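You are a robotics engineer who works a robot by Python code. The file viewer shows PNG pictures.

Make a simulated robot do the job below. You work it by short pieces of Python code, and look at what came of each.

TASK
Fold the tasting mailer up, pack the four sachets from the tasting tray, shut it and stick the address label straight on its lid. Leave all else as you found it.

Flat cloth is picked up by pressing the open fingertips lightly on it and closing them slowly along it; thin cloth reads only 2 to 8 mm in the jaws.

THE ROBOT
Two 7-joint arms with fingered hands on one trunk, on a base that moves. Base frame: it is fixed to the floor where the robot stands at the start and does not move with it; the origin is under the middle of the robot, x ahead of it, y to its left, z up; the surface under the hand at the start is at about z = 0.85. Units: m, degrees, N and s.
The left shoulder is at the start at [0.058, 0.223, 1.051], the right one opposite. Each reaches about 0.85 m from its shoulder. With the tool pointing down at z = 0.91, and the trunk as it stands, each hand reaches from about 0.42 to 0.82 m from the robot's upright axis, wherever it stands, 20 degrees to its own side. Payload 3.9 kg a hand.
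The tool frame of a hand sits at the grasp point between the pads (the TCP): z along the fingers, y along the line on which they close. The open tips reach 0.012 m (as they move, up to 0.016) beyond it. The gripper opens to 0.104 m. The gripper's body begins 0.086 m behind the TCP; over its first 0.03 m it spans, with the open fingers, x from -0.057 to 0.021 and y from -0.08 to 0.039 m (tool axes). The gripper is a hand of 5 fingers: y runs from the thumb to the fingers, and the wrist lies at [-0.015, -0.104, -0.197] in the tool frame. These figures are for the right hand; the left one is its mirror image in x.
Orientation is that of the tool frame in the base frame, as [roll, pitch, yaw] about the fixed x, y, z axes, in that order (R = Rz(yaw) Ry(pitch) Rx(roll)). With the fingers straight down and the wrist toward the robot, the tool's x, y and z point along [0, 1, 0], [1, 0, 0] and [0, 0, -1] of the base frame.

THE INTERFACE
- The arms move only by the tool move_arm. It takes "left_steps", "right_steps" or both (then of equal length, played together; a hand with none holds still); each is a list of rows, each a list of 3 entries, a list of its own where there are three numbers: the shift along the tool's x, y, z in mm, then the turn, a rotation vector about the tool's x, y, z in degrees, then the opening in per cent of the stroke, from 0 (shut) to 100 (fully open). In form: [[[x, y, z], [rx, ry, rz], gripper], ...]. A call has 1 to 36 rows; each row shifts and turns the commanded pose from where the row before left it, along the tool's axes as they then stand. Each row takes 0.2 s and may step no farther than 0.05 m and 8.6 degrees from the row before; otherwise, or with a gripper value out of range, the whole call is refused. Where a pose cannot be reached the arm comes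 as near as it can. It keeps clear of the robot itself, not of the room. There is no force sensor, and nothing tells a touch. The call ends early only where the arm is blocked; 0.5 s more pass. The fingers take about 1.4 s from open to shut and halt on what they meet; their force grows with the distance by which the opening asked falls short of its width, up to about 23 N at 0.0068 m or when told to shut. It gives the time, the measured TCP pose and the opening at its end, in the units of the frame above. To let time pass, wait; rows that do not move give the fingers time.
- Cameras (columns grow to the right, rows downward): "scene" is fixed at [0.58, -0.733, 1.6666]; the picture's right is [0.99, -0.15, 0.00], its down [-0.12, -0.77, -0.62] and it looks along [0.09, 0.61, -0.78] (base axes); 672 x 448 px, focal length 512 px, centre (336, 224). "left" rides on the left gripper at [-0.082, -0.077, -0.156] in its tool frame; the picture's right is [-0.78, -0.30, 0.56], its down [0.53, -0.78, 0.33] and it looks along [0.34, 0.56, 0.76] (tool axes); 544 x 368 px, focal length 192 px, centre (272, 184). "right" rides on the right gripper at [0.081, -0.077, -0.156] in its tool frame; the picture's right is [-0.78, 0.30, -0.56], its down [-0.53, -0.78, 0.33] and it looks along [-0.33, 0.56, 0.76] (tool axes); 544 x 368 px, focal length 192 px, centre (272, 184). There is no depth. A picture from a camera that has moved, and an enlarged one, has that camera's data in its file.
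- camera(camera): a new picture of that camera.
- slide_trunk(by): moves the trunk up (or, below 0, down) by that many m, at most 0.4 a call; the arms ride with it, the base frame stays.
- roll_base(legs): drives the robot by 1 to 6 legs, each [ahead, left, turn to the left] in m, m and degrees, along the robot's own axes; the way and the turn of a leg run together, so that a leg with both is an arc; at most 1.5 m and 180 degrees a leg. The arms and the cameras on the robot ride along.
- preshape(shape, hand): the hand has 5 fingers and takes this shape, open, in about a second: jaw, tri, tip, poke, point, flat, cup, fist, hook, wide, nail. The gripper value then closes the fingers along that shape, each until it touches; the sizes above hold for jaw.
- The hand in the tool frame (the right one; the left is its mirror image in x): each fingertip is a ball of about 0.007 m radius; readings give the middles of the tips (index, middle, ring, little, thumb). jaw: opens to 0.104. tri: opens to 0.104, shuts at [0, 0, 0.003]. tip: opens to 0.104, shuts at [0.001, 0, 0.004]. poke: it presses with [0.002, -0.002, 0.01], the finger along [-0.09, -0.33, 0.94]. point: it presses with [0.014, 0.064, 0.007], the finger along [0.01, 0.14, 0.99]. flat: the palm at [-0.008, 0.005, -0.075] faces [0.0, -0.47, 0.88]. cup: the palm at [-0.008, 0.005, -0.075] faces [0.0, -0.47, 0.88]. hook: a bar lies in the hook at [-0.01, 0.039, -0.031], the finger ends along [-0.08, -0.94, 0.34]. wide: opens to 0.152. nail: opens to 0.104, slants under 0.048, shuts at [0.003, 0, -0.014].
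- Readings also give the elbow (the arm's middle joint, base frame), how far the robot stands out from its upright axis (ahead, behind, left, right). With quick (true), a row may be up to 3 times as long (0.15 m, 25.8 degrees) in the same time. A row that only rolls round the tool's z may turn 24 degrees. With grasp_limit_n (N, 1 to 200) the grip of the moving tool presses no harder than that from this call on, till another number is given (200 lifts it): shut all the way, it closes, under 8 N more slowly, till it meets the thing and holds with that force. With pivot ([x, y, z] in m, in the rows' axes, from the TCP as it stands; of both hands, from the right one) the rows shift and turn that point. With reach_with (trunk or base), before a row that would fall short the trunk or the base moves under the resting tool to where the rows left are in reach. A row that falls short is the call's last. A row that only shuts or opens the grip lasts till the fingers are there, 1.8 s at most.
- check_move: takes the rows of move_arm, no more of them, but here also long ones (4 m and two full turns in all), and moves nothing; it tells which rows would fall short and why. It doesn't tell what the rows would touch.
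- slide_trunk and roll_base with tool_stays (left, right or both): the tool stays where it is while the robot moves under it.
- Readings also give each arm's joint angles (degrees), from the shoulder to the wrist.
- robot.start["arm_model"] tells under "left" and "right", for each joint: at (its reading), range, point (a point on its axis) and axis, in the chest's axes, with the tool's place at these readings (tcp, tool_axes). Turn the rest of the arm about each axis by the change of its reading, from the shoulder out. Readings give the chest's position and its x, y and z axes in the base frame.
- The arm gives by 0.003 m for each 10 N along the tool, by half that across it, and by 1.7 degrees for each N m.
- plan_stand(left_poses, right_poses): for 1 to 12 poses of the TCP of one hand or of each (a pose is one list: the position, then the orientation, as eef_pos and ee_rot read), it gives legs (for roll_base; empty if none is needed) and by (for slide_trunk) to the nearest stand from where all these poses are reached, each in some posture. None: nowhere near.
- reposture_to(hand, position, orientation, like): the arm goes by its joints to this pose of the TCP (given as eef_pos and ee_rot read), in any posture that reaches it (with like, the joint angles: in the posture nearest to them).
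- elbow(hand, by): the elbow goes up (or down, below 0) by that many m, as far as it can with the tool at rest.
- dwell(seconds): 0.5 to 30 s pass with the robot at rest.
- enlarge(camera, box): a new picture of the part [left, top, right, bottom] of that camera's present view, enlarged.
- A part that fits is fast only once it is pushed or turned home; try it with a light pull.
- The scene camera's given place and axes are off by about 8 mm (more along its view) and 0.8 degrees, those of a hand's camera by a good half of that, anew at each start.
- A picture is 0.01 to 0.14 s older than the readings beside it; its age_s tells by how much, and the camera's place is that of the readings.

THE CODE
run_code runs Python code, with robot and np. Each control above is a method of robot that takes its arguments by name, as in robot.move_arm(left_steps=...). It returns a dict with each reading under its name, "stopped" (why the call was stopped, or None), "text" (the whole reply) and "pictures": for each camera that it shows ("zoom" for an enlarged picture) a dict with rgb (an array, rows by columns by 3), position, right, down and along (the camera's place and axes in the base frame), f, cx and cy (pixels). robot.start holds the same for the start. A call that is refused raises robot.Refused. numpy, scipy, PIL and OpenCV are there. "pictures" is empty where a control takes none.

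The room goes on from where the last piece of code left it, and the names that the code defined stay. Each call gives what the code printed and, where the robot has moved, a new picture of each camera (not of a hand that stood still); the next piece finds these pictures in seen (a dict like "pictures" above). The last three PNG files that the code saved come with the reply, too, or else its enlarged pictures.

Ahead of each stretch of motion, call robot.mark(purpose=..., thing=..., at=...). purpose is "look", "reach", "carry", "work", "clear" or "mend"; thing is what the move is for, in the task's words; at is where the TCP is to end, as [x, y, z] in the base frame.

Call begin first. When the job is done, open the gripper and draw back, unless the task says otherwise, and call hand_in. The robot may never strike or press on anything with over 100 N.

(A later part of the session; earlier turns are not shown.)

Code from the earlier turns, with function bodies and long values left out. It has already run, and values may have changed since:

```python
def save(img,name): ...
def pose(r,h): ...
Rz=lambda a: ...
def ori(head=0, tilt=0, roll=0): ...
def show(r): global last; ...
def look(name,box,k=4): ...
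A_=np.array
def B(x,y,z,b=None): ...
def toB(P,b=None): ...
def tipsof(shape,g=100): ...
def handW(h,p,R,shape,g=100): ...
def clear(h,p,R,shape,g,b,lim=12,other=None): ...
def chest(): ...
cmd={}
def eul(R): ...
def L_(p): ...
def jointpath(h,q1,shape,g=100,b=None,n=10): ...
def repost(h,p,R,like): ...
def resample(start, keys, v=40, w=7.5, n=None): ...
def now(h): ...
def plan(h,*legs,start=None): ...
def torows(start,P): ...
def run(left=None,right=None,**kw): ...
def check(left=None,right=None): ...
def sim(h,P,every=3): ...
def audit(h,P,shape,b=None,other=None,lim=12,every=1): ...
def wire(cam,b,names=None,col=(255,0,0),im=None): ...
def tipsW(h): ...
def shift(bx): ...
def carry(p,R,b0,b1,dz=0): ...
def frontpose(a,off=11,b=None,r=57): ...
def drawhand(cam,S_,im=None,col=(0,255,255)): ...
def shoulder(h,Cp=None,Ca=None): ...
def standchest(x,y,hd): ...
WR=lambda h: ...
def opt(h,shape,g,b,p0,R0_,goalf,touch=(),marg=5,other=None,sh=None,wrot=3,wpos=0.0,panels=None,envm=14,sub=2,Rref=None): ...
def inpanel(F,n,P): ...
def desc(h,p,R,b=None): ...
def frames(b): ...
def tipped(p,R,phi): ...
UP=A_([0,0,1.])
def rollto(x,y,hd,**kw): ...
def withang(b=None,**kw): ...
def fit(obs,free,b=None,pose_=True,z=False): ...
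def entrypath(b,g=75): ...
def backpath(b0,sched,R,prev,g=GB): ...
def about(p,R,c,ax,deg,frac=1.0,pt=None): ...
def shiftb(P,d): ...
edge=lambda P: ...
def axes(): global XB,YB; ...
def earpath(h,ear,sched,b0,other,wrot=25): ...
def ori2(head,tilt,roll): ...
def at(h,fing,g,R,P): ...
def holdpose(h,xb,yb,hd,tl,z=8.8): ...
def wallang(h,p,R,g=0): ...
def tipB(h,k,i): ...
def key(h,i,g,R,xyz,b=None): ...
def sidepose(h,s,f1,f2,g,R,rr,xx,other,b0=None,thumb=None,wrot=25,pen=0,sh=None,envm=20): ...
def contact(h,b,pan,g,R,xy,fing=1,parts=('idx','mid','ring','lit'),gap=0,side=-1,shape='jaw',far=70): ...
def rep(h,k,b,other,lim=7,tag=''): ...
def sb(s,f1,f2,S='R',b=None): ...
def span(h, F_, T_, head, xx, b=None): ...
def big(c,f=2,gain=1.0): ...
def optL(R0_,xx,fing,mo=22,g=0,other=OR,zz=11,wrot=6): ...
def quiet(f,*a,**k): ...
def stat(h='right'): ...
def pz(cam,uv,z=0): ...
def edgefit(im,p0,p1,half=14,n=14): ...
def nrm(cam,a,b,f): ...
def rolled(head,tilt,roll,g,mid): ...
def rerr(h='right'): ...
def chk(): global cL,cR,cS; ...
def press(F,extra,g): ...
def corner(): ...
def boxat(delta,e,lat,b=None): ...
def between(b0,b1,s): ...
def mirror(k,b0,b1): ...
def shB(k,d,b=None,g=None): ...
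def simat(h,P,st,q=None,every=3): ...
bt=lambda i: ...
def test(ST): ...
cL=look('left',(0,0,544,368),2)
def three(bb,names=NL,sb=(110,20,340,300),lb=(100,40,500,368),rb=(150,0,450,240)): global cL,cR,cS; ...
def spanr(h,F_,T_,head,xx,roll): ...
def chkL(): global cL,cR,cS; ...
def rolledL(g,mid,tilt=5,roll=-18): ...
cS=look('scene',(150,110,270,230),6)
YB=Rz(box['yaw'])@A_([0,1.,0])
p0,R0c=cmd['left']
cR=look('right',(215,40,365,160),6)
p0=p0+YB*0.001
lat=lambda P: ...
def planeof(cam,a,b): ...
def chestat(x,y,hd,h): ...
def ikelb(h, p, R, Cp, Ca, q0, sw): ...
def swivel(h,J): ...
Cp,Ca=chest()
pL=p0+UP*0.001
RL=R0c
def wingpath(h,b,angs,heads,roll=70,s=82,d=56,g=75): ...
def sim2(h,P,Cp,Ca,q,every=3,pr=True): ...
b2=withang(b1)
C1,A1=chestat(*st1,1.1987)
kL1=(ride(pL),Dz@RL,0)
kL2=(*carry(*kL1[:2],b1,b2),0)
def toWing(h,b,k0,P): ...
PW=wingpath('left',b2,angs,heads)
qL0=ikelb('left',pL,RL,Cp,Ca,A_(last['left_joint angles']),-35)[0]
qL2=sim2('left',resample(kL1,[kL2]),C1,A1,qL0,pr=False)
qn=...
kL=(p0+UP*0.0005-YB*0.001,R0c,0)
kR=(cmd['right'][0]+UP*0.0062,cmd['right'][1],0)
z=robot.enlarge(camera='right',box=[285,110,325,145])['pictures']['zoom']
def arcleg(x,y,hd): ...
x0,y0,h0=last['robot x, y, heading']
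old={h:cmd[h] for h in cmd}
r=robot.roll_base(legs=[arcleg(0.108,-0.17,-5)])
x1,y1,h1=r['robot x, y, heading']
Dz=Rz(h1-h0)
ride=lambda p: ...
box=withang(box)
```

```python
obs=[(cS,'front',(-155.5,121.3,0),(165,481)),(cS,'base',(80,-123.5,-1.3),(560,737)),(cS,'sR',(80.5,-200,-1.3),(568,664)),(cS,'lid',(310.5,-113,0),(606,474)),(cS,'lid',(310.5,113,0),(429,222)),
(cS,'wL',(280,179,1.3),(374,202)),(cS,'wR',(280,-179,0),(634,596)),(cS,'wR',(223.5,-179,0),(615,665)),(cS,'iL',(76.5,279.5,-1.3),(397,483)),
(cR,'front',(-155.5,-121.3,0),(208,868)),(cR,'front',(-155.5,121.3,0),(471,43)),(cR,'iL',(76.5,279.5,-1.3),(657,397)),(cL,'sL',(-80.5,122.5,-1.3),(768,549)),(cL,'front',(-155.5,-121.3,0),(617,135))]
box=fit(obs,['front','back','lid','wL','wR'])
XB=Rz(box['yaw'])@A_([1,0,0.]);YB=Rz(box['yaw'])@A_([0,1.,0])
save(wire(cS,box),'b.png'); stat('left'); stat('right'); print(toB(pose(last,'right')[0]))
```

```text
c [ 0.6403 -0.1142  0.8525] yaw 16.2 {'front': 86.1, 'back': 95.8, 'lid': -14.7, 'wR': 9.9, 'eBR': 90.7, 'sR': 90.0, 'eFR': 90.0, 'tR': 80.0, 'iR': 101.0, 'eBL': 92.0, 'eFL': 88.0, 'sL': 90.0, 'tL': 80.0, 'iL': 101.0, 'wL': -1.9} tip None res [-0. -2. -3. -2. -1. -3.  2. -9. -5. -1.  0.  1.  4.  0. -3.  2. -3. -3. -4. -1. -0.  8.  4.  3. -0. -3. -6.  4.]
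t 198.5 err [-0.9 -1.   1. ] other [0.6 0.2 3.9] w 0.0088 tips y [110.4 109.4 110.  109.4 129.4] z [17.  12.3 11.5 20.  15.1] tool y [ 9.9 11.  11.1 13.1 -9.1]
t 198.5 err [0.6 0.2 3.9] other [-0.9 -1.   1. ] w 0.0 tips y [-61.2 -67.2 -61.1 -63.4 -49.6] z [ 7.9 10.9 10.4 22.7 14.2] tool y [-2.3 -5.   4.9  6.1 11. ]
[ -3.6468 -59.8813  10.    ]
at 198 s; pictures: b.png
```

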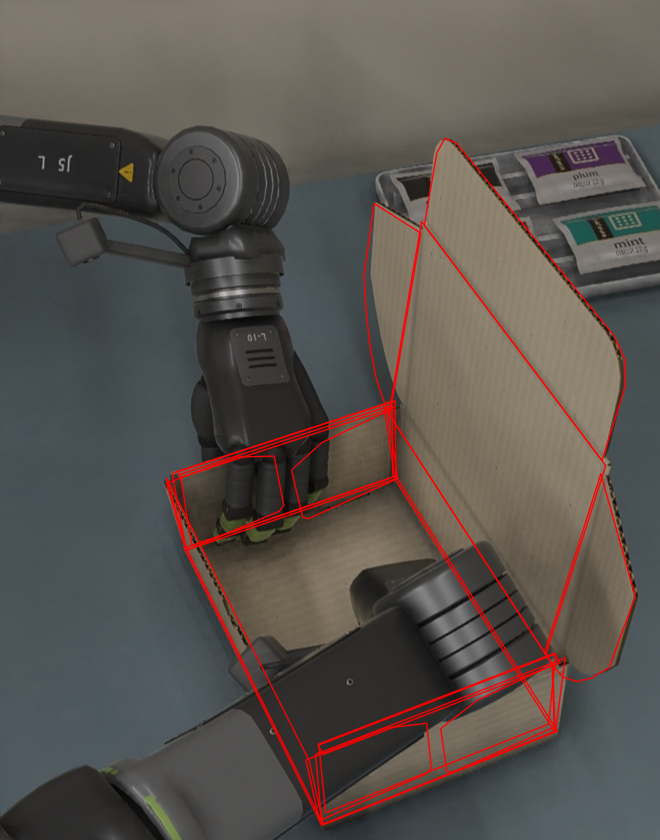

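```python
obs+= [(cS,'lid',(157,113,0),(409,412)),(cS,'lid',(157,-113,0),(556,660)),(cR,'lid',(157,113,1.3),(793,326))]
box=fit(obs,['front','back','lid','wL','wR'],b=withang(box,back=85,lid=0))
XB=Rz(box['yaw'])@A_([1,0,0.]);YB=Rz(box['yaw'])@A_([0,1.,0])
save(wire(cS,box,['base','back','lid','tuck','wL','wR','front','sL','sR']),'b.png')
def wingpath2(h,b,rows,s=80,d=54,g=55):
    sg=1 if h=='left' else -1; pan='wL' if h=='left' else 'wR'; P=[]
    for a,hd,tl,rl,ld in rows:
        bb=withang(b,**{pan:a},lid=b['a']['lid']+ld); R=ori(b['yaw']-sg*hd,tl,-sg*rl)
        P.append(contact(h,bb,pan,g,R,(157+s,sg*(111.5+d)),fing=0,far=40))
    return P
rows=[(0,35,20,55,0),(20,38,22,52,0),(45,45,28,45,-2),(70,48,34,38,-3),(90,45,38,32,-2),(112,40,42,27,-2),(138,32,45,22,-4)]
PW=wingpath2('left',box,rows)
oth=handW('right',*pose(last,'right'),'jaw',0)
for rw,k in zip(rows,PW):
    print(rw[0],'tips',[tipB('left',k,i).round().tolist() for i in(0,1,4)],clear('left',*k[:2],'jaw',k[2],withang(box,wL=rw[0],lid=box['a']['lid']+rw[4]),15,other=oth))
Cp,Ca=chest(); q=sim2('left',resample(now('left'),[PW[0]])+PW,Cp,Ca,A_(last['left_joint angles']),2)
```

```text
c [ 0.6401 -0.1148  0.8525] yaw 16.0 {'front': 86.7, 'back': 88.4, 'lid': -3.7, 'wR': 12.1, 'eBR': 90.7, 'sR': 90.0, 'eFR': 90.0, 'tR': 80.0, 'iR': 101.0, 'eBL': 92.0, 'eFL': 88.0, 'sL': 90.0, 'tL': 80.0, 'iL': 101.0, 'wL': 0.7} tip None res [  1.  -2.  -4.  -0.  -2.  -1.   1.  -9.  -4.  -2.   0.   0.   1.   1.  -0.   1.  -2.  -3.  -5.  -1.   3.  10.   4.   4.  -1.  -3.  -6.   4.  -5.
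  -2.   5. -10.  -9.   3.]
0 tips [[99.0, 166.0, 154.0], [106.0, 173.0, 139.0], [39.0, 191.0, 136.0]] wL:idxT -0(237,166)
20 tips [[80.0, 165.0, 155.0], [88.0, 173.0, 142.0], [22.0, 192.0, 136.0]] wL:idxT -0(237,166)
45 tips [[61.0, 156.0, 158.0], [71.0, 163.0, 146.0], [7.0, 186.0, 133.0]] wL:idxT -0(237,166)
70 tips [[47.0, 138.0, 161.0], [58.0, 146.0, 150.0], [-3.0, 169.0, 129.0]] wL:idxT -0(237,166)
90 tips [[40.0, 120.0, 161.0], [51.0, 129.0, 152.0], [-9.0, 147.0, 124.0]] wL:idxT -0(237,166)
112 tips [[40.0, 99.0, 161.0], [52.0, 110.0, 153.0], [-8.0, 121.0, 119.0]] wL:idxT -0(237,166)
138 tips [[54.0, 77.0, 160.0], [64.0, 90.0, 155.0], [7.0, 93.0, 116.0]] wL:idxT -0(237,166)
  0 [ 36.  46. -33.  89. -84.  74. 144.] 0.0 elb [0.31 0.27 1.01] lat 0.27 sw -32 d 0.48
  2 [ 33.  48. -27.  88. -78.  69. 151.] 0.0 elb [0.3  0.28 1.02] lat 0.29 sw -32 d 0.48
  4 [ 30.  50. -22.  87. -74.  63. 158.] 0.0 elb [0.28 0.29 1.02] lat 0.30 sw -32 d 0.48
  6 [ 26.  52. -18.  88. -72.  56. 168.] 0.0 elb [0.27 0.3  1.02] lat 0.31 sw -32 d 0.48
  8 [ 35.  66. -39.  91. -51.  35. 170.] 0.0 elb [0.26 0.34 1.09] lat 0.35 sw -12 d 0.47
  10 [ 42.  71. -50.  92. -41.  27. 170.] 0.0 elb [0.26 0.35 1.11] lat 0.36 sw -5 d 0.47
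  12 [ 37.  75. -47. 101. -42.  21. 160.] 0.0 elb [0.24 0.36 1.12] lat 0.37 sw -2 d 0.43
  14 [ 54.  77. -74. 115. -33.  -7. 141.] 0.0 elb [0.25 0.36 1.15] lat 0.37 sw 5 d 0.37
  16 [ 57.  65. -81. 121. -25. -43. 120.] 0.0 elb [0.3  0.33 1.11] lat 0.34 sw -0 d 0.34
at 198 s; pictures: b.png
```

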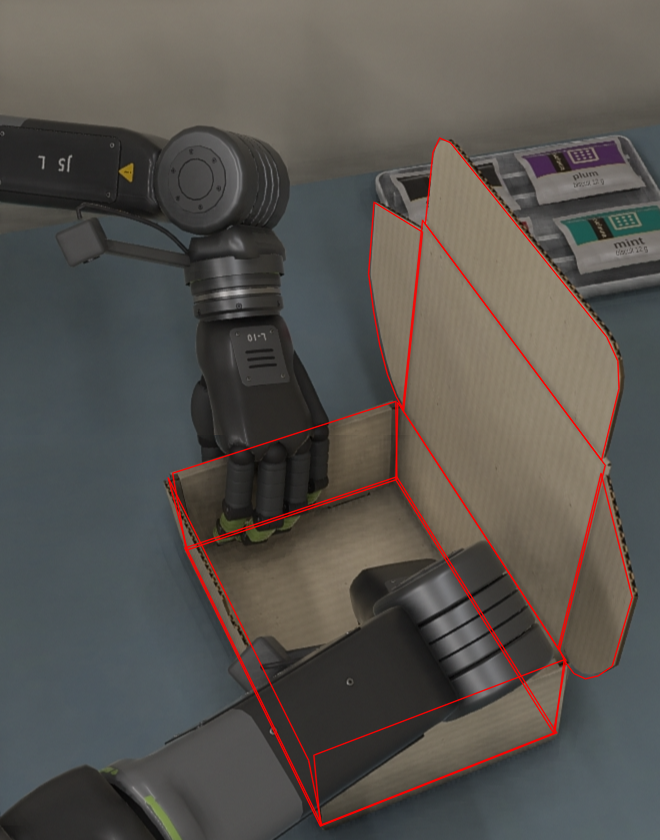

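```python
qL=A_(last['left_joint angles'])
for a,opts in[(0,[(60,35,35),(70,35,30),(75,45,15),(60,25,45),(80,40,25),(85,50,5)]),(70,[(70,40,25),(80,45,15),(85,50,5),(60,30,35)]),(138,[(55,35,25),(65,40,15),(70,35,25),(80,45,10),(55,40,5)])]:
    for o in opts:
        k=wingpath2('left',box,[(a,*o,0)],g=50)[0]
        q,e,J,d=ikelb('left',k[0],k[1],Cp,Ca,qL,-36)
        print(a,o,q.round(),round(e),'lat %.2f z %.2f d %.2f'%(lat(J[3]),J[3][2],d),[tipB('left',k,i).round().tolist() for i in(0,4)],clear('left',*k[:2],'jaw',k[2],withang(box,wL=a),12,other=oth))
```

```text
0 (60, 35, 35) [ 28.  51. -13.  82. -65.  54. 152.] 0 lat 0.30 z 1.02 d 0.50 [[99.0, 166.0, 154.0], [61.0, 203.0, 123.0]] wL:idxT -0(237,165)
0 (70, 35, 30) [ 37.  50. -20.  71. -59.  65. 139.] 0 lat 0.29 z 1.04 d 0.54 [[99.0, 166.0, 154.0], [71.0, 210.0, 121.0]] wL:idxT -0(237,165)
0 (75, 45, 15) [ 33.  49. -18.  72. -51.  61. 117.] 0 lat 0.29 z 1.02 d 0.53 [[101.0, 166.0, 153.0], [85.0, 207.0, 111.0]] wL:idx2 -0(250,172)
0 (60, 25, 45) [ 40.  50. -22.  70. -63.  67. 158.] 0 lat 0.29 z 1.04 d 0.54 [[99.0, 166.0, 154.0], [60.0, 208.0, 132.0]] wL:idxT -0(237,165)
0 (80, 40, 25) [ 44.  48. -25.  61. -52.  73. 125.] 0 lat 0.28 z 1.04 d 0.56 [[99.0, 166.0, 154.0], [81.0, 211.0, 117.0]] wL:idxT -0(237,165)
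0 (85, 50, 5) [ 42.  47. -25.  57. -43.  73.  97.] 0 lat 0.27 z 1.04 d 0.57 [[103.0, 166.0, 153.0], [102.0, 206.0, 107.0]] wL:idx2 -0(261,179)
70 (70, 40, 25) [ 20.  51. -10.  93. -64.  53. 142.] 0 lat 0.31 z 1.01 d 0.47 [[43.0, 138.0, 159.0], [17.0, 180.0, 122.0]] wL:idxT -0(237,165)
70 (80, 45, 15) [ 25.  50. -14.  85. -54.  59. 122.] 0 lat 0.30 z 1.01 d 0.49 [[43.0, 138.0, 159.0], [31.0, 181.0, 117.0]] wL:idxT -0(237,165)
70 (85, 50, 5) [ 27.  49. -16.  80. -47.  63. 105.] 0 lat 0.29 z 1.01 d 0.51 [[43.0, 138.0, 159.0], [42.0, 179.0, 113.0]] wL:idxT -0(237,165)
70 (60, 30, 35) [ 22.  52. -10.  96. -74.  54. 165.] 0 lat 0.31 z 1.01 d 0.45 [[43.0, 138.0, 159.0], [6.0, 179.0, 131.0]] wL:idxT -0(237,165)
138 (55, 35, 25) [ 21.  49. -15. 104. -90.  38. 170.] 14 lat 0.30 z 1.00 d 0.41 [[42.0, 83.0, 159.0], [6.0, 120.0, 126.0]] lid:ring1 2(267,116) | wL:ring2 -0(242,127)
138 (65, 40, 15) [ 21.  49. -15. 103. -82.  39. 151.] 0 lat 0.30 z 1.00 d 0.43 [[38.0, 86.0, 159.0], [15.0, 128.0, 121.0]] lid:litT 3(243,118) | wL:ringT -0(235,134)
138 (70, 35, 25) [ 28.  49. -18.  95. -72.  51. 152.] 0 lat 0.30 z 1.01 d 0.46 [[34.0, 90.0, 160.0], [9.0, 135.0, 127.0]] lid:lit2 1(248,122) | wL:ring1 -0(268,120)
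138 (80, 45, 10) [ 27.  48. -19.  90. -58.  52. 122.] 0 lat 0.29 z 1.00 d 0.47 [[32.0, 91.0, 160.0], [24.0, 135.0, 118.0]] lid:lit2 1(260,118) | wL:litT -0(247,118)
138 (55, 40, 5) [  17.   47.  -14.  112. -112.   33.  170.] 3 lat 0.30 z 0.99 d 0.38 [[43.0, 82.0, 159.0], [18.0, 123.0, 121.0]] lid:litT 7(251,120) | wL:ringT -0(240,132)
at 198 s; pictures: none, as the robot has not moved
```

```python
b2=withang(box); b2['c']=A_([0.652,-0.132,0.8525]); b2['yaw']=-2
kL2=(*carry(*cmd['left'],box,b2),0); kR2=(*carry(*cmd['right'],box,b2),0)
q2=sim2('left',resample(now('left'),[kL2]),Cp,Ca,A_(last['left_joint angles'])); sim2('right',resample(now('right'),[kR2]),Cp,Ca,A_(last['right_joint angles']))
oth=handW('right',kR2[0],kR2[1],'jaw',0)
rows=[(0,52,32,36,0),(20,54,33,35,0),(45,58,35,32,-2),(70,60,37,28,-3),(90,57,38,27,-2),(112,50,38,27,-2),(138,41,38,27,-4)]
PW=wingpath2('left',b2,rows,g=50)
def tipB2(h,k,i,b): return toB(k[0]+k[1]@(tipsof('jaw',k[2])[i]*[1 if h=='right' else -1,1,1]/1000),b)
for rw,k in zip(rows,PW):
    print(rw[0],'tips',[tipB2('left',k,i,b2).round().tolist() for i in(0,1,4)],clear('left',*k[:2],'jaw',k[2],withang(b2,wL=rw[0],lid=box['a']['lid']+rw[4]),15,other=oth))
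Rb=Rz(b2['yaw'])
keys=[(kL2[0]+UP*0.003,kL2[1],30),(kL2[0]+UP*0.05+Rb@A_([0,0.002,0]),kL2[1],36),(kL2[0]+UP*0.092+Rb@A_([0,0.006,0]),ori(b2['yaw']-80,10,-18),42),(B(25,190,135,b2),ori(b2['yaw']-62,26,-30),50),(PW[0][0]+Rb@A_([0.0,0.036,0]),PW[0][1],50),(PW[0][0]+Rb@A_([0.012,0.02,0]),PW[0][1],50),(PW[0][0]+Rb@A_([0.007,0,0]),PW[0][1],50)]
PP=resample(kL2,keys,30,7); audit('left',PP,'jaw',b2)
q=sim2('left',PP+PW,Cp,Ca,q2,2)
```

```text
0 [ 42.  41. -38.  83. -86.  81. 134.] 0.0 elb [0.34 0.24 1.02] lat 0.25 sw -34 d 0.50
  2 [ 52.  33. -41.  65. -85.  92. 119.] 0.0 elb [0.38 0.2  1.03] lat 0.20 sw -37 d 0.55
  0 [ 75.  10. -88.  53. -70.  58. 119.] 0.0 elb [ 0.42 -0.45  1.11] lat -0.46 sw -6 d 0.58
  2 [ 77.  16. -91.  64. -76.  49. 138.] 0.0 elb [ 0.41 -0.49  1.12] lat -0.49 sw -2 d 0.55
0 tips [[99.0, 166.0, 154.0], [111.0, 173.0, 144.0], [56.0, 199.0, 125.0]] wL:idxT -0(237,165)
20 tips [[80.0, 165.0, 155.0], [93.0, 172.0, 146.0], [39.0, 200.0, 126.0]] wL:idxT -0(237,165)
45 tips [[61.0, 156.0, 158.0], [75.0, 162.0, 149.0], [24.0, 193.0, 126.0]] wL:idxT -0(237,165)
70 tips [[47.0, 138.0, 161.0], [61.0, 144.0, 153.0], [13.0, 176.0, 127.0]] wL:idxT -0(237,165)
90 tips [[40.0, 120.0, 161.0], [54.0, 127.0, 153.0], [4.0, 156.0, 126.0]] wL:idxT -0(237,165)
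112 tips [[40.0, 99.0, 161.0], [53.0, 108.0, 153.0], [1.0, 130.0, 126.0]] wL:idxT -0(237,165)
138 tips [[53.0, 78.0, 161.0], [64.0, 89.0, 153.0], [9.0, 103.0, 126.0]] lid:ring2 10(248,113) | wL:midT -0(232,149)
0 base:ringT 6(-23,105) | eFL:idxT 6(-100,146) | eBL:lit1 6(155,190) | sL:palm -3(12,214) | tL:palm -6(12,208) | iL:lit1 -5(15,205) | table:ringT 9
1 eFL:idxT 10(-122,147) | eBL:litT 10(125,206) | sL:litT 11(-3,169) | tL:lit1 8(13,222) | iL:litT 5(-3,239)
2 eFL:idxT 11(-151,149) | sL:litT 11(-3,197) | tL:litT 6(-3,219) | iL:litT 4(-3,211)
3 tL:ringT 9(-20,221) | iL:ringT 8(-20,195)
7 wL:lit1 4(243,179)
8 wL:ring1 -1(250,183)
9 wL:mid2 3(243,189)
10 wL:idxT 6(234,192)
12 wL:idxT 7(238,165)
  0 [ 52.  33. -41.  65. -85.  92. 119.] 0.0 elb [0.38 0.2  1.03] lat 0.20 sw -37 d 0.55
  2 [ 55.  35. -40.  69. -83.  95. 125.] 0.0 elb [0.39 0.21 1.05] lat 0.21 sw -38 d 0.54
  4 [ 53.  39. -34.  74. -78.  91. 135.] 0.0 elb [0.38 0.23 1.05] lat 0.23 sw -39 d 0.53
  6 [ 53.  40. -30.  65. -74.  88. 135.] 0.0 elb [0.37 0.24 1.05] lat 0.24 sw -42 d 0.55
  8 [ 53.  40. -26.  56. -71.  84. 137.] 0.0 elb [0.38 0.24 1.05] lat 0.24 sw -45 d 0.57
  10 [ 57.  37. -23.  44. -70.  80. 136.] 0.0 elb [0.39 0.23 1.06] lat 0.22 sw -49 d 0.60
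  12 [ 57.  34. -24.  44. -71.  75. 139.] 0.0 elb [0.4  0.21 1.06] lat 0.21 sw -51 d 0.60
  14 [ 51.  38. -22.  54. -69.  74. 141.] 0.0 elb [0.37 0.23 1.04] lat 0.23 sw -48 d 0.58
  16 [ 44.  39. -19.  67. -68.  70. 138.] 0.0 elb [0.35 0.24 1.02] lat 0.24 sw -47 d 0.55
  18 [ 34.  41. -19.  87. -77.  51. 153.] 0.0 elb [0.31 0.25 1.  ] lat 0.26 sw -44 d 0.49
  19 [ 31.  40. -21.  94. -92.  41. 169.] 0.0 elb [0.3  0.25 0.99] lat 0.25 sw -43 d 0.46
at 198 s; pictures: none, as the robot has not moved
```

```python
b2=withang(box); b2['c']=A_([0.648,-0.132,0.8525]); b2['yaw']=0.5
dn=lambda k,z:(k[0]-UP*z/1000,k[1],k[2])
KL=[(*carry(*cmd['left'],box,between(box,b2,s)),0) for s in(0,0.15,0.45,0.8,1,1,1)]
KR=[dn((*carry(*cmd['right'],box,between(box,b2,s)),0),z) for s,z in zip((0,0.15,0.45,0.8,1,1,1),(3,3,3,3,3,7.5,7.5))]
KL[-1]=(KL[-1][0]+UP*0.001,KL[-1][1],27)
robot.mark(purpose='carry',thing='mailer',at=L_(KL[-1][0]))
r=run(left=KL,right=KR)
box=b2; XB=Rz(box['yaw'])@A_([1,0,0.]);YB=Rz(box['yaw'])@A_([0,1.,0]); stat('left')
cR=look('right',(215,40,400,170),5); save(big(cR,1,1.4),'a.png')
cS=look('scene',(200,20,440,320),3); save(wire(cS,box,['base','back','lid','tuck','wL','wR','front','sL','sR']),'b.png')
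```

```text
t 201.2 stopped None
left [0.5957, -0.0124, 0.8714] [175.1, 16.1, 1.9] w 0.0255 jaw q [49.7, 35.4, -41.1, 69.9, -84.4, 89.3, 122.8] elb [0.3749, 0.2127, 1.0273]
right [0.646, -0.1913, 0.8621] [179.6, 0.1, 167.9] w 0.0 jaw q [76.5, 15.7, -90.7, 63.1, -74.3, 50.2, 133.9] elb [0.4091, -0.4879, 1.116]
left err mm [-1.3 -1.8  0.9] deg [0.2 0.1 0. ] tips [[-6.1, 20.4, 4.0], [11.2, 21.5, 3.8], [26.6, 21.2, 0.3], [42.8, 23.7, -13.2], [-0.6, -21.3, 3.0]]
right err mm [ 1.   0.3 11. ] deg [ 0.4 -0.2  0. ] tips [[4.9, -2.8, 0.2], [-11.0, -5.0, -0.9], [-27.5, 4.9, -0.4], [-43.1, 6.1, -12.7], [-2.1, 11.0, -4.2]]
t 201.2 err [-1.3 -1.8  0.9] other [ 1.   0.3 11. ] w 0.0255 tips y [ 99.2  98.6  99.5  98.7 141. ] z [18.4 13.9 13.  21.6 14.4] tool y [ 20.4  21.5  21.2  23.7 -21.3]
at 201 s; pictures: scene, right, left, a.png, b.png
```

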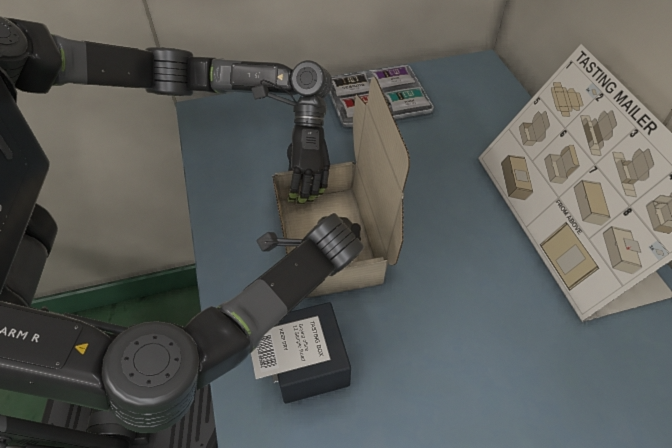

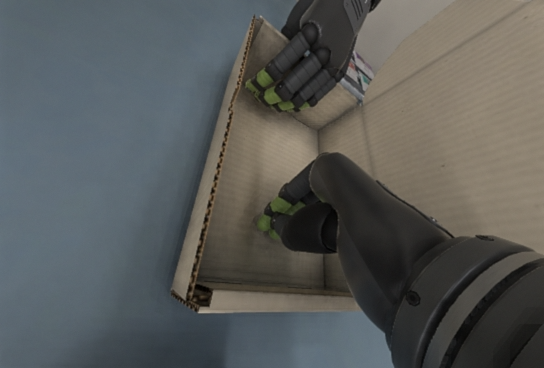

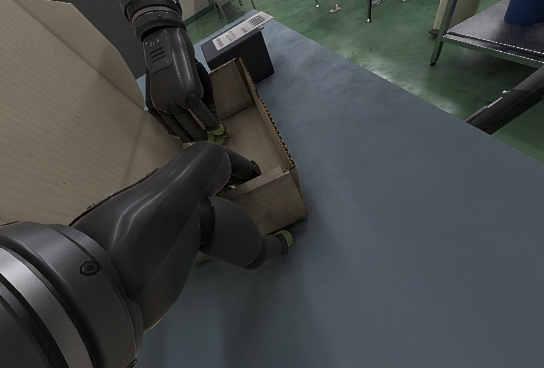

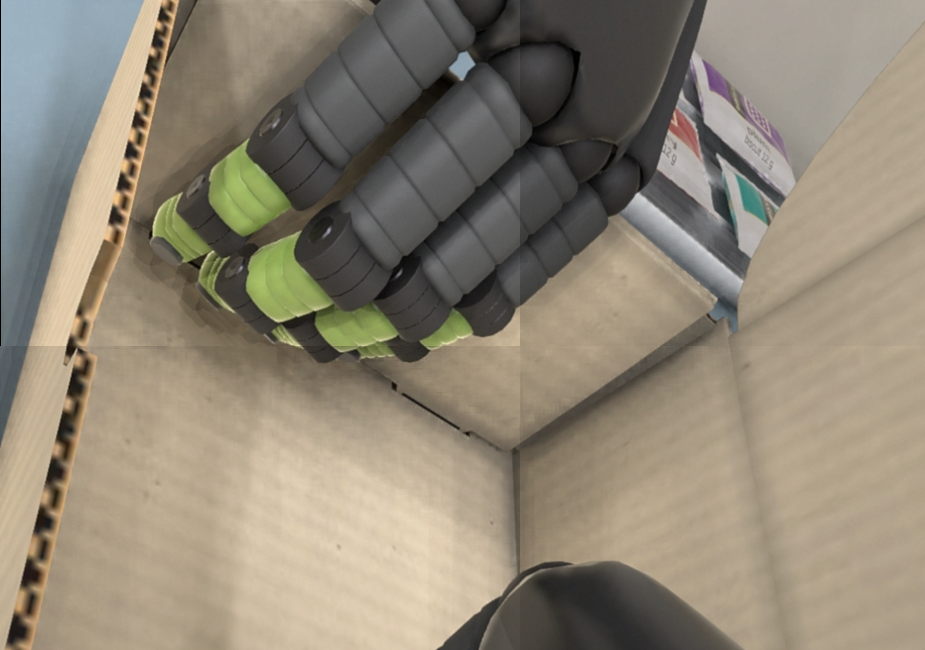

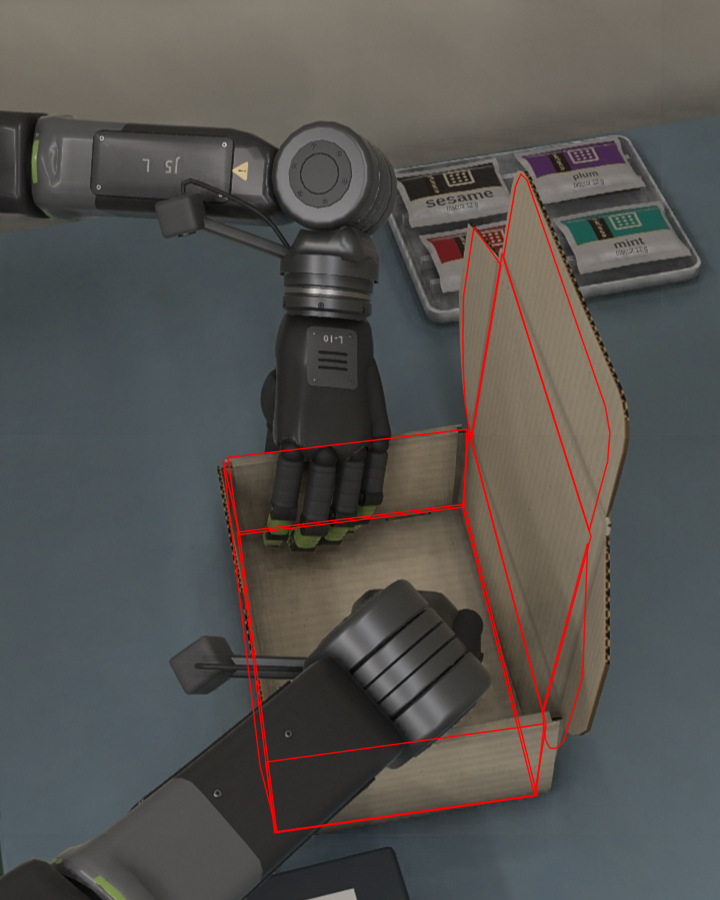

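```python
obs=[(cS,'front',(-155.5,121.3,0),(220,464)),(cS,'base',(80,-123.5,-1.3),(551,790)),(cS,'sR',(80.5,-200,-1.3),(560,718)),(cS,'lid',(310.5,-113,0),(607,531)),(cS,'lid',(310.5,113,0),(500,258)),
(cS,'wL',(280,179,0),(470,225)),(cS,'wR',(280,-179,0),(607,661)),(cS,'wR',(223.5,-179,0),(586,732)),(cS,'iL',(76.5,279.5,-1.3),(457,505)),(cS,'lid',(157,113,0),(467,440)),(cR,'iL',(76.5,279.5,-1.3),(511,450))]
box=fit(obs,['lid','wL','wR'],b=withang(box,back=87.5))
XB=Rz(box['yaw'])@A_([1,0,0.]);YB=Rz(box['yaw'])@A_([0,1.,0]); Rb=Rz(box['yaw']); Cp,Ca=chest()
oth=handW('right',*pose(last,'right'),'jaw',0); print(toB(pose(last,'right')[0]))
rows=[(0,50,32,38,0),(20,53,33,35,0),(45,58,35,32,-2),(70,60,37,28,-3),(90,57,38,26,-2),(112,51,40,23,-2),(138,43,42,21,-4)]
PW=wingpath2('left',box,rows,g=50)
for rw,k in zip(rows,PW):
    print(rw[0],'tips',[tipB('left',k,i).round().tolist() for i in(0,1,4)],clear('left',*k[:2],'jaw',k[2],withang(box,wL=rw[0],lid=box['a']['lid']+rw[4]),15,other=oth))
k0=now('left')
keys=[(k0[0]+UP*0.05+Rb@A_([0,0.001,0]),k0[1],36),(k0[0]+UP*0.090+Rb@A_([0,0.004,0]),ori2(-80,10,-18),42),(B(5,195,130),ori2(-58,26,-32),50),(PW[0][0]+Rb@A_([-0.022,0.036,-0.002]),PW[0][1],50),(PW[0][0]+Rb@A_([0.006,0.031,0]),PW[0][1],50),(PW[0][0]+Rb@A_([0.012,0.016,0]),PW[0][1],50),(PW[0][0]+Rb@A_([0.007,0,0]),PW[0][1],50)]
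PP=resample(k0,keys[:3],35,7.5)+keys[3:]; audit('left',resample(k0,PP,8,3),'jaw',box,every=2)
q=sim2('left',PP+PW,Cp,Ca,A_(last['left_joint angles']),2)
```

```text
c [ 0.6504 -0.1325  0.8525] yaw 3.7 {'front': 86.7, 'back': 87.5, 'lid': -2.7, 'wR': 13.3, 'eBR': 90.7, 'sR': 90.0, 'eFR': 90.0, 'tR': 80.0, 'iR': 101.0, 'eBL': 92.0, 'eFL': 88.0, 'sL': 90.0, 'tL': 80.0, 'iL': 101.0, 'wL': -2.5} tip None res [-4.  4. -2.  2. -1.  2.  2. -4. -2. -9. -0. -2. -1.  6.  0.  0. -4. -0.  1. -5.  5.  3.]
[ -8.1455 -58.449    9.6   ]
0 tips [[100.0, 165.0, 154.0], [112.0, 173.0, 143.0], [56.0, 197.0, 125.0]] wL:idxT -0(237,165)
20 tips [[81.0, 165.0, 155.0], [94.0, 173.0, 146.0], [40.0, 199.0, 126.0]] wL:idxT -0(237,165)
45 tips [[62.0, 156.0, 158.0], [76.0, 162.0, 149.0], [25.0, 193.0, 126.0]] wL:idxT -0(237,165)
70 tips [[48.0, 138.0, 161.0], [63.0, 144.0, 153.0], [14.0, 176.0, 127.0]] wL:idxT -0(237,165)
90 tips [[41.0, 120.0, 161.0], [55.0, 127.0, 154.0], [6.0, 156.0, 126.0]] wL:idxT -0(237,165)
112 tips [[42.0, 99.0, 161.0], [55.0, 108.0, 154.0], [5.0, 131.0, 123.0]] wL:idxT -0(237,165)
138 tips [[53.0, 79.0, 161.0], [66.0, 90.0, 155.0], [14.0, 105.0, 122.0]] lid:ring2 11(245,110) | wL:midT -0(234,149)
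0 eFL:idxT 5(-107,150) | eBL:litT 6(108,203) | sL:palm 4(16,220) | tL:lit1 -1(19,214) | iL:lit1 -1(17,203) | table:ringT 15
2 eFL:idxT 6(-123,151) | eBL:litT 7(124,204) | sL:idxT 7(-53,166) | tL:lit1 9(14,225) | iL:idxT 1(-53,242)
4 eFL:idxT 8(-139,152) | eBL:litT 8(141,204) | sL:idxT 9(-53,183) | tL:idx2 7(-49,222) | iL:idxT 2(-53,225)
6 eFL:idxT 10(-156,154) | sL:litT 10(2,202) | tL:litT 4(2,218) | iL:litT 3(2,206)
8 sL:ringT 12(-16,209) | tL:ringT 6(-16,219) | iL:ringT 5(-16,199)
32 wL:idxT 12(237,198)
34 wL:idxT 9(238,189)
36 wL:idxT 7(238,174)
37 wL:idxT 4(238,166)
  0 [ 52.  36. -40.  72. -83.  92. 126.] 0.0 elb [0.38 0.22 1.04] lat 0.22 sw -36 d 0.53
  2 [ 50.  41. -35.  80. -80.  87. 139.] 0.0 elb [0.36 0.24 1.04] lat 0.24 sw -37 d 0.51
  4 [ 46.  45. -29.  80. -75.  81. 143.] 0.0 elb [0.34 0.26 1.04] lat 0.26 sw -38 d 0.51
  6 [ 40.  48. -22.  78. -70.  74. 147.] 0.0 elb [0.32 0.27 1.03] lat 0.28 sw -38 d 0.52
  8 [ 39.  46. -17.  67. -67.  65. 150.] 0.0 elb [0.32 0.27 1.03] lat 0.27 sw -43 d 0.55
  10 [ 47.  41. -20.  58. -70.  67. 148.] 0.0 elb [0.35 0.24 1.04] lat 0.24 sw -47 d 0.57
  12 [ 44.  41. -20.  64. -70.  63. 151.] 0.0 elb [0.34 0.25 1.03] lat 0.25 sw -45 d 0.55
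  14 [ 40.  43. -18.  72. -68.  65. 146.] 0.0 elb [0.33 0.26 1.02] lat 0.26 sw -44 d 0.53
  16 [ 32.  44. -16.  86. -72.  54. 148.] 0.0 elb [0.3  0.26 1.  ] lat 0.27 sw -42 d 0.49
  18 [  23.   34.  -11.  101. -106.   40.  170.] 0.0 elb [0.28 0.22 0.95] lat 0.23 sw -52 d 0.43
at 201 s; pictures: none, as the robot has not moved
```

```python
robot.mark(purpose='reach',thing='mailer lid left wing',at=L_(PP[-1][0]))
r=run(left=PP)
cS=look('scene',(260,20,440,300),3); save(wire(cS,box,['base','lid','tuck','wL','wR']),'b.png')
cL=look('left',(120,60,400,280),3); save(wire(cL,box,['lid','wL','sL']),'c.png')
print([toB(t).round(1).tolist() for t in tipsW('left')])
```

```text
Traceback (most recent call last):
  File "code181", line 2, in <module>
    r=run(left=PP)
  File "code17", line 40, in run
    r=robot.move_arm(**a,**kw)
Refused: row 9 steps farther than a row can; nothing moved
at 201 s; pictures: scene
```

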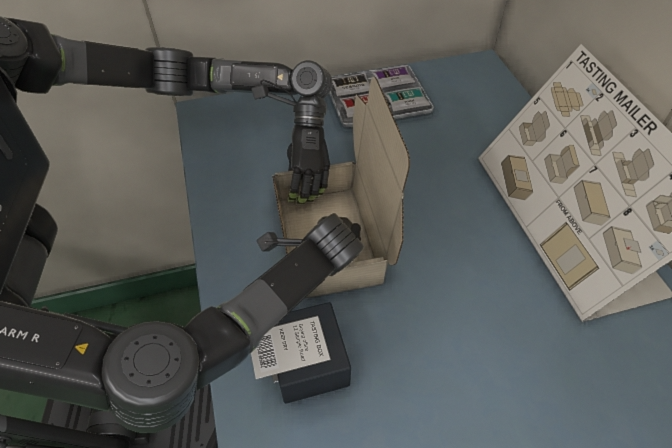

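```python
PP=resample(k0,keys[:4],35,7.5)+keys[4:]
robot.mark(purpose='reach',thing='mailer lid left wing',at=L_(PP[-1][0]))
r=run(left=PP)
cS=look('scene',(260,20,440,300),3); save(wire(cS,box,['base','lid','tuck','wL','wR']),'b.png')
cL=look('left',(120,60,400,280),3); save(wire(cL,box,['lid','wL','sL']),'c.png')
print([toB(t).round(1).tolist() for t in tipsW('left')])
```

```text
t 204.3 stopped None
left [0.7264, 0.0546, 0.9949] [148.3, 37.8, 43.7] w 0.0508 jaw q [46.0, 41.0, -21.7, 62.9, -70.0, 63.4, 151.0] elb [0.3493, 0.241, 1.0358]
right [0.6459, -0.1912, 0.862] [179.6, 0.1, 167.9] w 0.0 jaw q [76.4, 15.7, -90.7, 63.0, -74.3, 50.1, 133.8] elb [0.4083, -0.4906, 1.121]
left err mm [ 0.6 -2.4  3.4] deg [ 0.3  0.  -0.1] tips [[-5.6, 34.1, 4.4], [10.9, 33.0, 4.6], [27.1, 32.9, 0.6], [42.4, 35.5, -12.1], [0.5, -33.5, 2.7]]
[[111.2, 160.6, 157.0], [120.3, 169.3, 146.3], [130.3, 180.5, 139.0], [142.4, 196.5, 139.3], [61.3, 195.0, 126.4]]
at 204 s; pictures: scene, left, b.png, c.png
```

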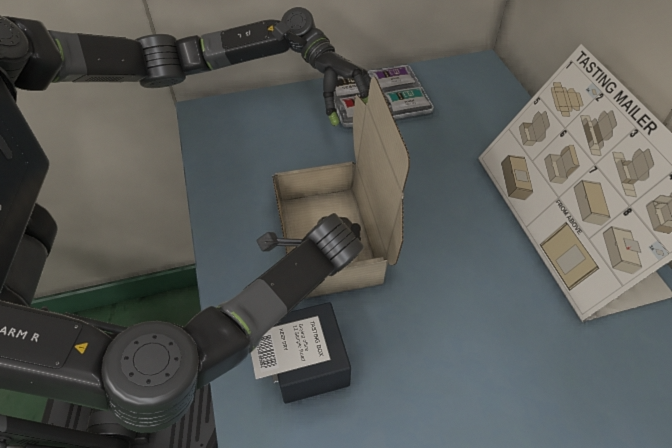

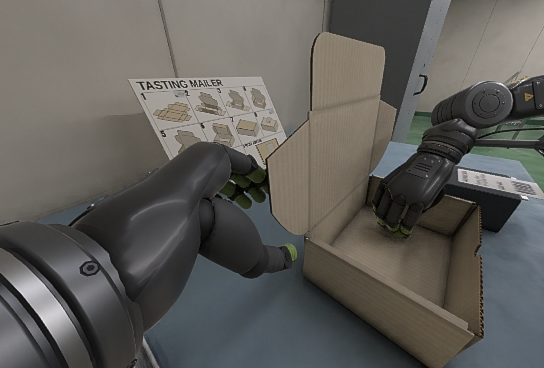

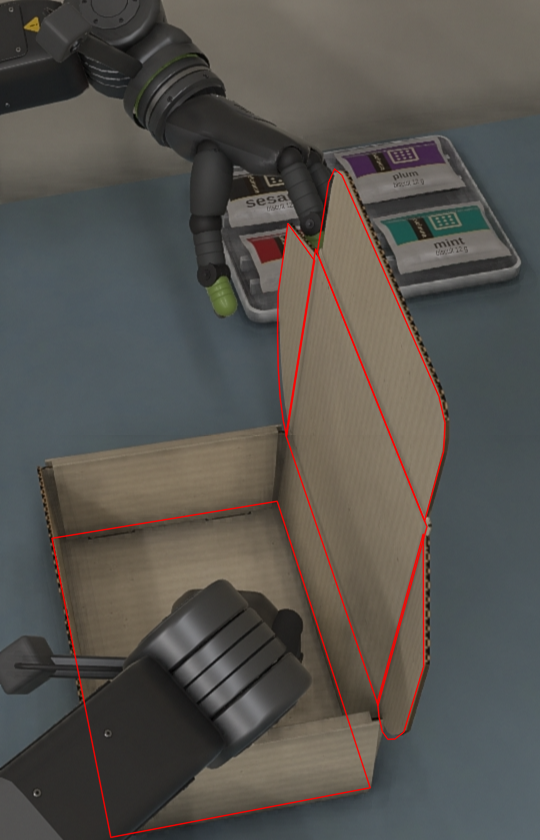

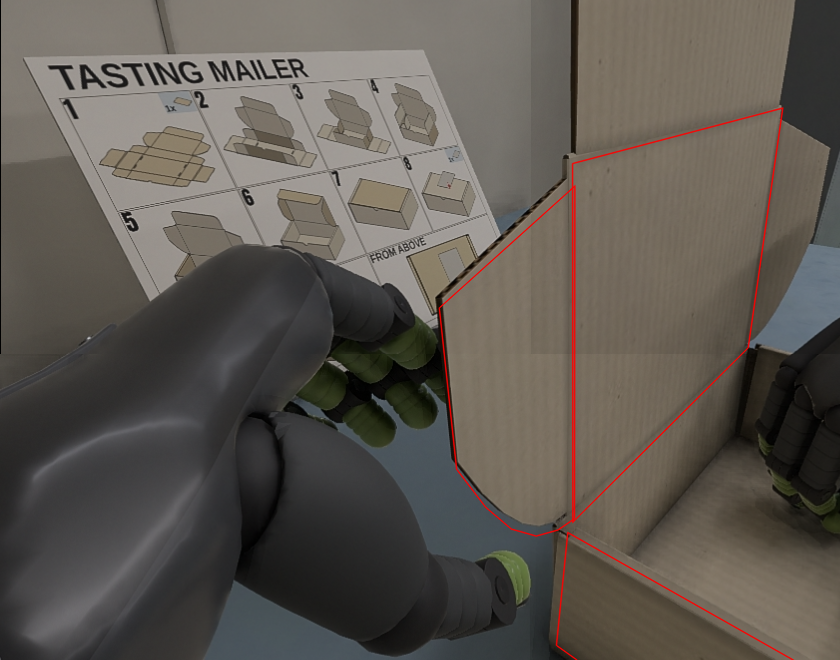

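```python
rows=[(0,50,32,38,0),(20,53,33,35,0),(45,58,35,32,-2),(70,60,37,28,-3),(90,57,38,26,-2),(112,52,40,22,-2),(138,45,43,16,-4)]
PW=wingpath2('left',box,rows,s=76,d=55,g=50)
off=Rb@A_([-0.002,0.003,-0.002])
PW=[(k[0]+off,k[1],k[2]) for k in PW]
P=plan('left',(PW[:4],16,6))
robot.mark(purpose='work',thing='mailer lid left wing',at=L_(PW[-1][0]))
r=run(left=P)
cS=look('scene',(260,20,440,300),3); bb=withang(box,wL=70,lid=box['a']['lid']-3); save(wire(cS,bb,['base','lid','tuck','wL','wR']),'b.png')
cL=look('left',(120,20,440,280),3); save(wire(cL,bb,['lid','wL','sL']),'c.png')
print([toB(t).round(1).tolist() for t in tipsW('left')])
```

```text
t 205.7 stopped None
left [0.6691, 0.0317, 0.9928] [142.8, 28.1, 33.5] w 0.0521 jaw q [34.9, 44.1, -16.8, 79.0, -67.5, 61.3, 143.8] elb [0.3112, 0.2585, 1.0112]
right [0.6437, -0.1904, 0.8606] [179.7, -0.2, 168.1] w 0.0 jaw q [76.5, 15.8, -90.7, 63.3, -74.2, 50.4, 134.0] elb [0.4094, -0.4911, 1.1163]
left err mm [-1.5 -0.3  2.3] deg [-0.2 -0.  -0.1] tips [[-6.3, 31.8, 3.1], [10.9, 33.0, 4.6], [27.1, 32.9, 0.6], [42.4, 35.5, -12.1], [0.5, -33.5, 2.7]]
[[44.7, 140.2, 158.0], [58.6, 146.0, 149.5], [71.0, 156.0, 144.7], [84.7, 170.3, 147.8], [7.9, 179.3, 120.3]]
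at 206 s; pictures: scene, left, b.png, c.png
```

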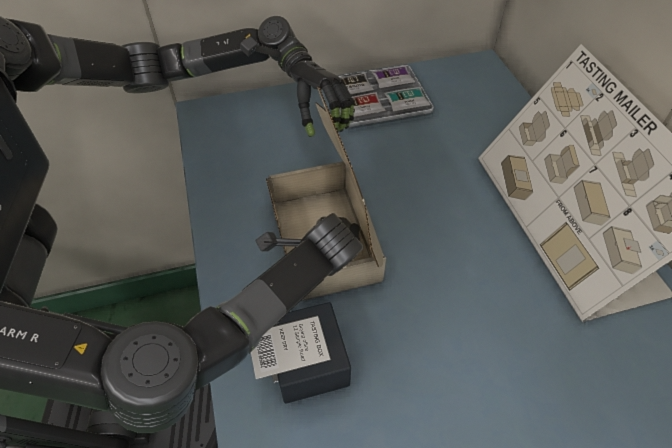

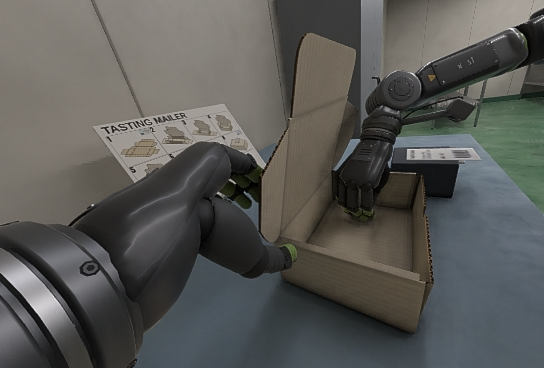

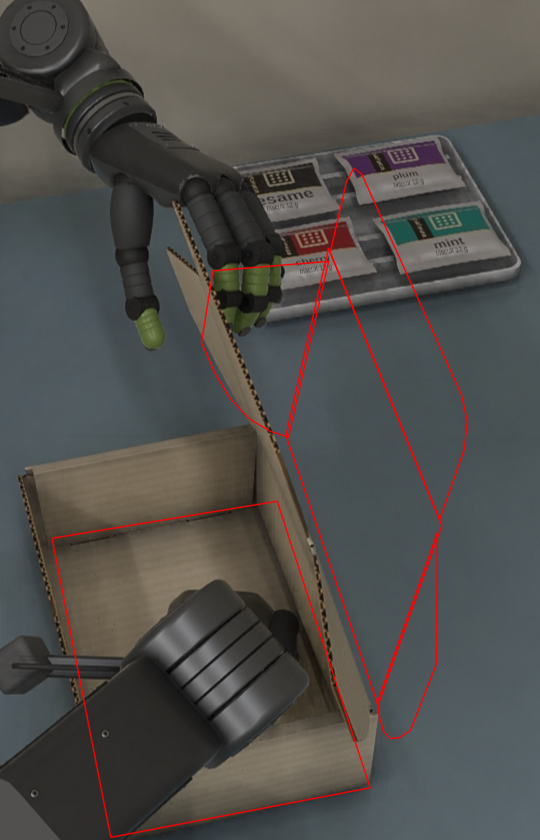

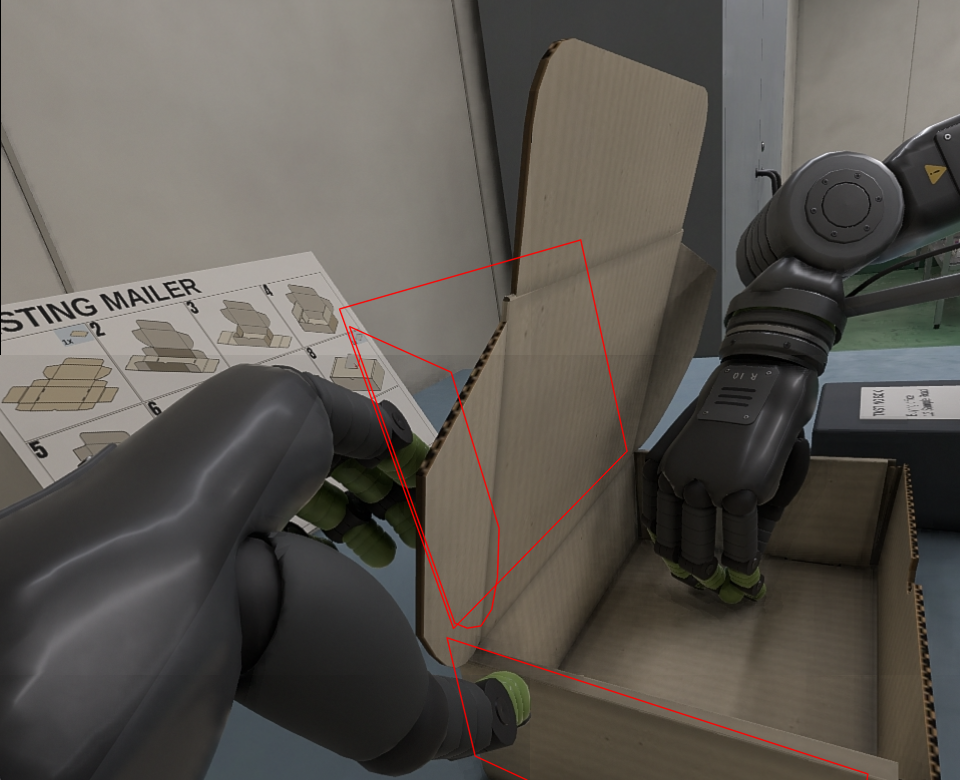

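```python
obs=[(cS,'front',(-155.5,121.3,0),(20,476)),(cS,'base',(80,-123.5,-1.3),(370,787)),(cS,'sR',(80.5,-200,-1.3),(378,711)),(cS,'lid',(310.5,-113,0),(310,543)),
(cS,'wL',(280,179,0),(168,250)),(cS,'iL',(76.5,279.5,-1.3),(253,502)),(cL,'lid',(310.5,113,0),(507,298)),(cL,'lid',(310.5,-113,1.3),(683,231)),(cL,'wL',(280,179,0),(422,475)),(cL,'wL',(223.5,179,0),(420,638)),(cL,'front',(-155.5,-121.3,0),(905,466)),(cL,'wR',(280,-179,1.3),(713,262)),(cL,'lid',(157,-113,1.3),(638,452))]
b3=fit(obs,['back','lid','wL','wR','front'])
save(wire(cL,b3,['lid','wL','wR','sL','back','tuck','front']),'c.png')
box=b3; XB=Rz(box['yaw'])@A_([1,0,0.]);YB=Rz(box['yaw'])@A_([0,1.,0]); Rb=Rz(box['yaw'])
print([toB(t).round(1).tolist() for t in tipsW('left')]); print([toB(t).round(1).tolist() for t in tipsW('right')])
pR,RR=pose(last,'right'); print('wrist',toB(pR+RR@WR('right')))
for ang in(0,8,12,16,20):
    p,R=about(pR,RR,tipsW('right')[1],YB,ang)
    print(ang,'wr',toB(p+R@WR('right')).round(),clear('right',p,R,'jaw',0,withang(box,back=88,lid=0,wL=0),25))
```

```text
c [ 0.6443 -0.1329  0.8525] yaw 6.8 {'front': 87.8, 'back': 95.1, 'lid': 8.4, 'wR': 8.8, 'eBR': 90.7, 'sR': 90.0, 'eFR': 90.0, 'tR': 80.0, 'iR': 101.0, 'eBL': 92.0, 'eFL': 88.0, 'sL': 90.0, 'tL': 80.0, 'iL': 101.0, 'wL': 9.7} tip None res [-0. -0. -2. -2. -0.  2.  3.  5. -2. -3.  2.  1. -0.  1.  1. -2. -3.  2.  2.  1. -0. -3. -1.  6.  0.  3.]
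[[58.5, 137.3, 158.0], [72.7, 142.3, 149.5], [85.7, 151.6, 144.7], [100.2, 165.1, 147.8], [24.0, 178.4, 120.3]]
[[-12.7, -59.8, 7.8], [1.4, -65.3, 8.9], [20.2, -61.2, 8.4], [35.4, -65.1, 20.7], [-1.9, -47.3, 12.4]]
wrist [ -26.291  -161.4848  204.4992]
0 wr [ -26. -161.  204.] base:midT -3(4,-57) | eFR:th1 22(-147,-184) | sR:th1 23(-21,-204) | tR:th1 17(-21,-239) | iR:th1 16(-21,-204) | table:midT 0
8 wr [   1. -161.  206.] base:midT -3(3,-57) | back:lit1 20(157,-53) | lid:palm 19(168,-57) | eFR:th1 23(-143,-192) | sR:th1 23(-11,-207) | tR:th1 17(-11,-240) | iR:th1 16(-11,-201) | table:midT -0
12 wr [  15. -161.  206.] base:ringT -3(19,-62) | back:palm 15(164,-57) | lid:palm 14(164,-57) | eFR:th1 23(-143,-195) | wR:wrist 16(286,-172) | sR:th1 23(-6,-207) | tR:th1 17(-7,-239) | iR:th1 16(-6,-200) | table:ringT -0
16 wr [  29. -161.  205.] base:ringT -4(19,-62) | back:palm 9(161,-57) | lid:palm 9(161,-57) | eFR:th1 23(-144,-199) | eBR:th1 24(144,-209) | wR:wrist 2(285,-170) | sR:palm 23(46,-233) | tR:th1 17(-2,-239) | iR:th1 16(-1,-200) | table:ringT -2
20 wr [  42. -161.  202.] base:ringT -6(18,-62) | back:palm 4(157,-57) | lid:palm 4(157,-57) | eFR:th1 24(-138,-201) | eBR:palm 23(187,-153) | wR:wrist -12(283,-168) | sR:palm 20(52,-233) | tR:palm 15(53,-232) | iR:palm 15(53,-178) | table:ringT -3
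at 206 s; pictures: c.png
```

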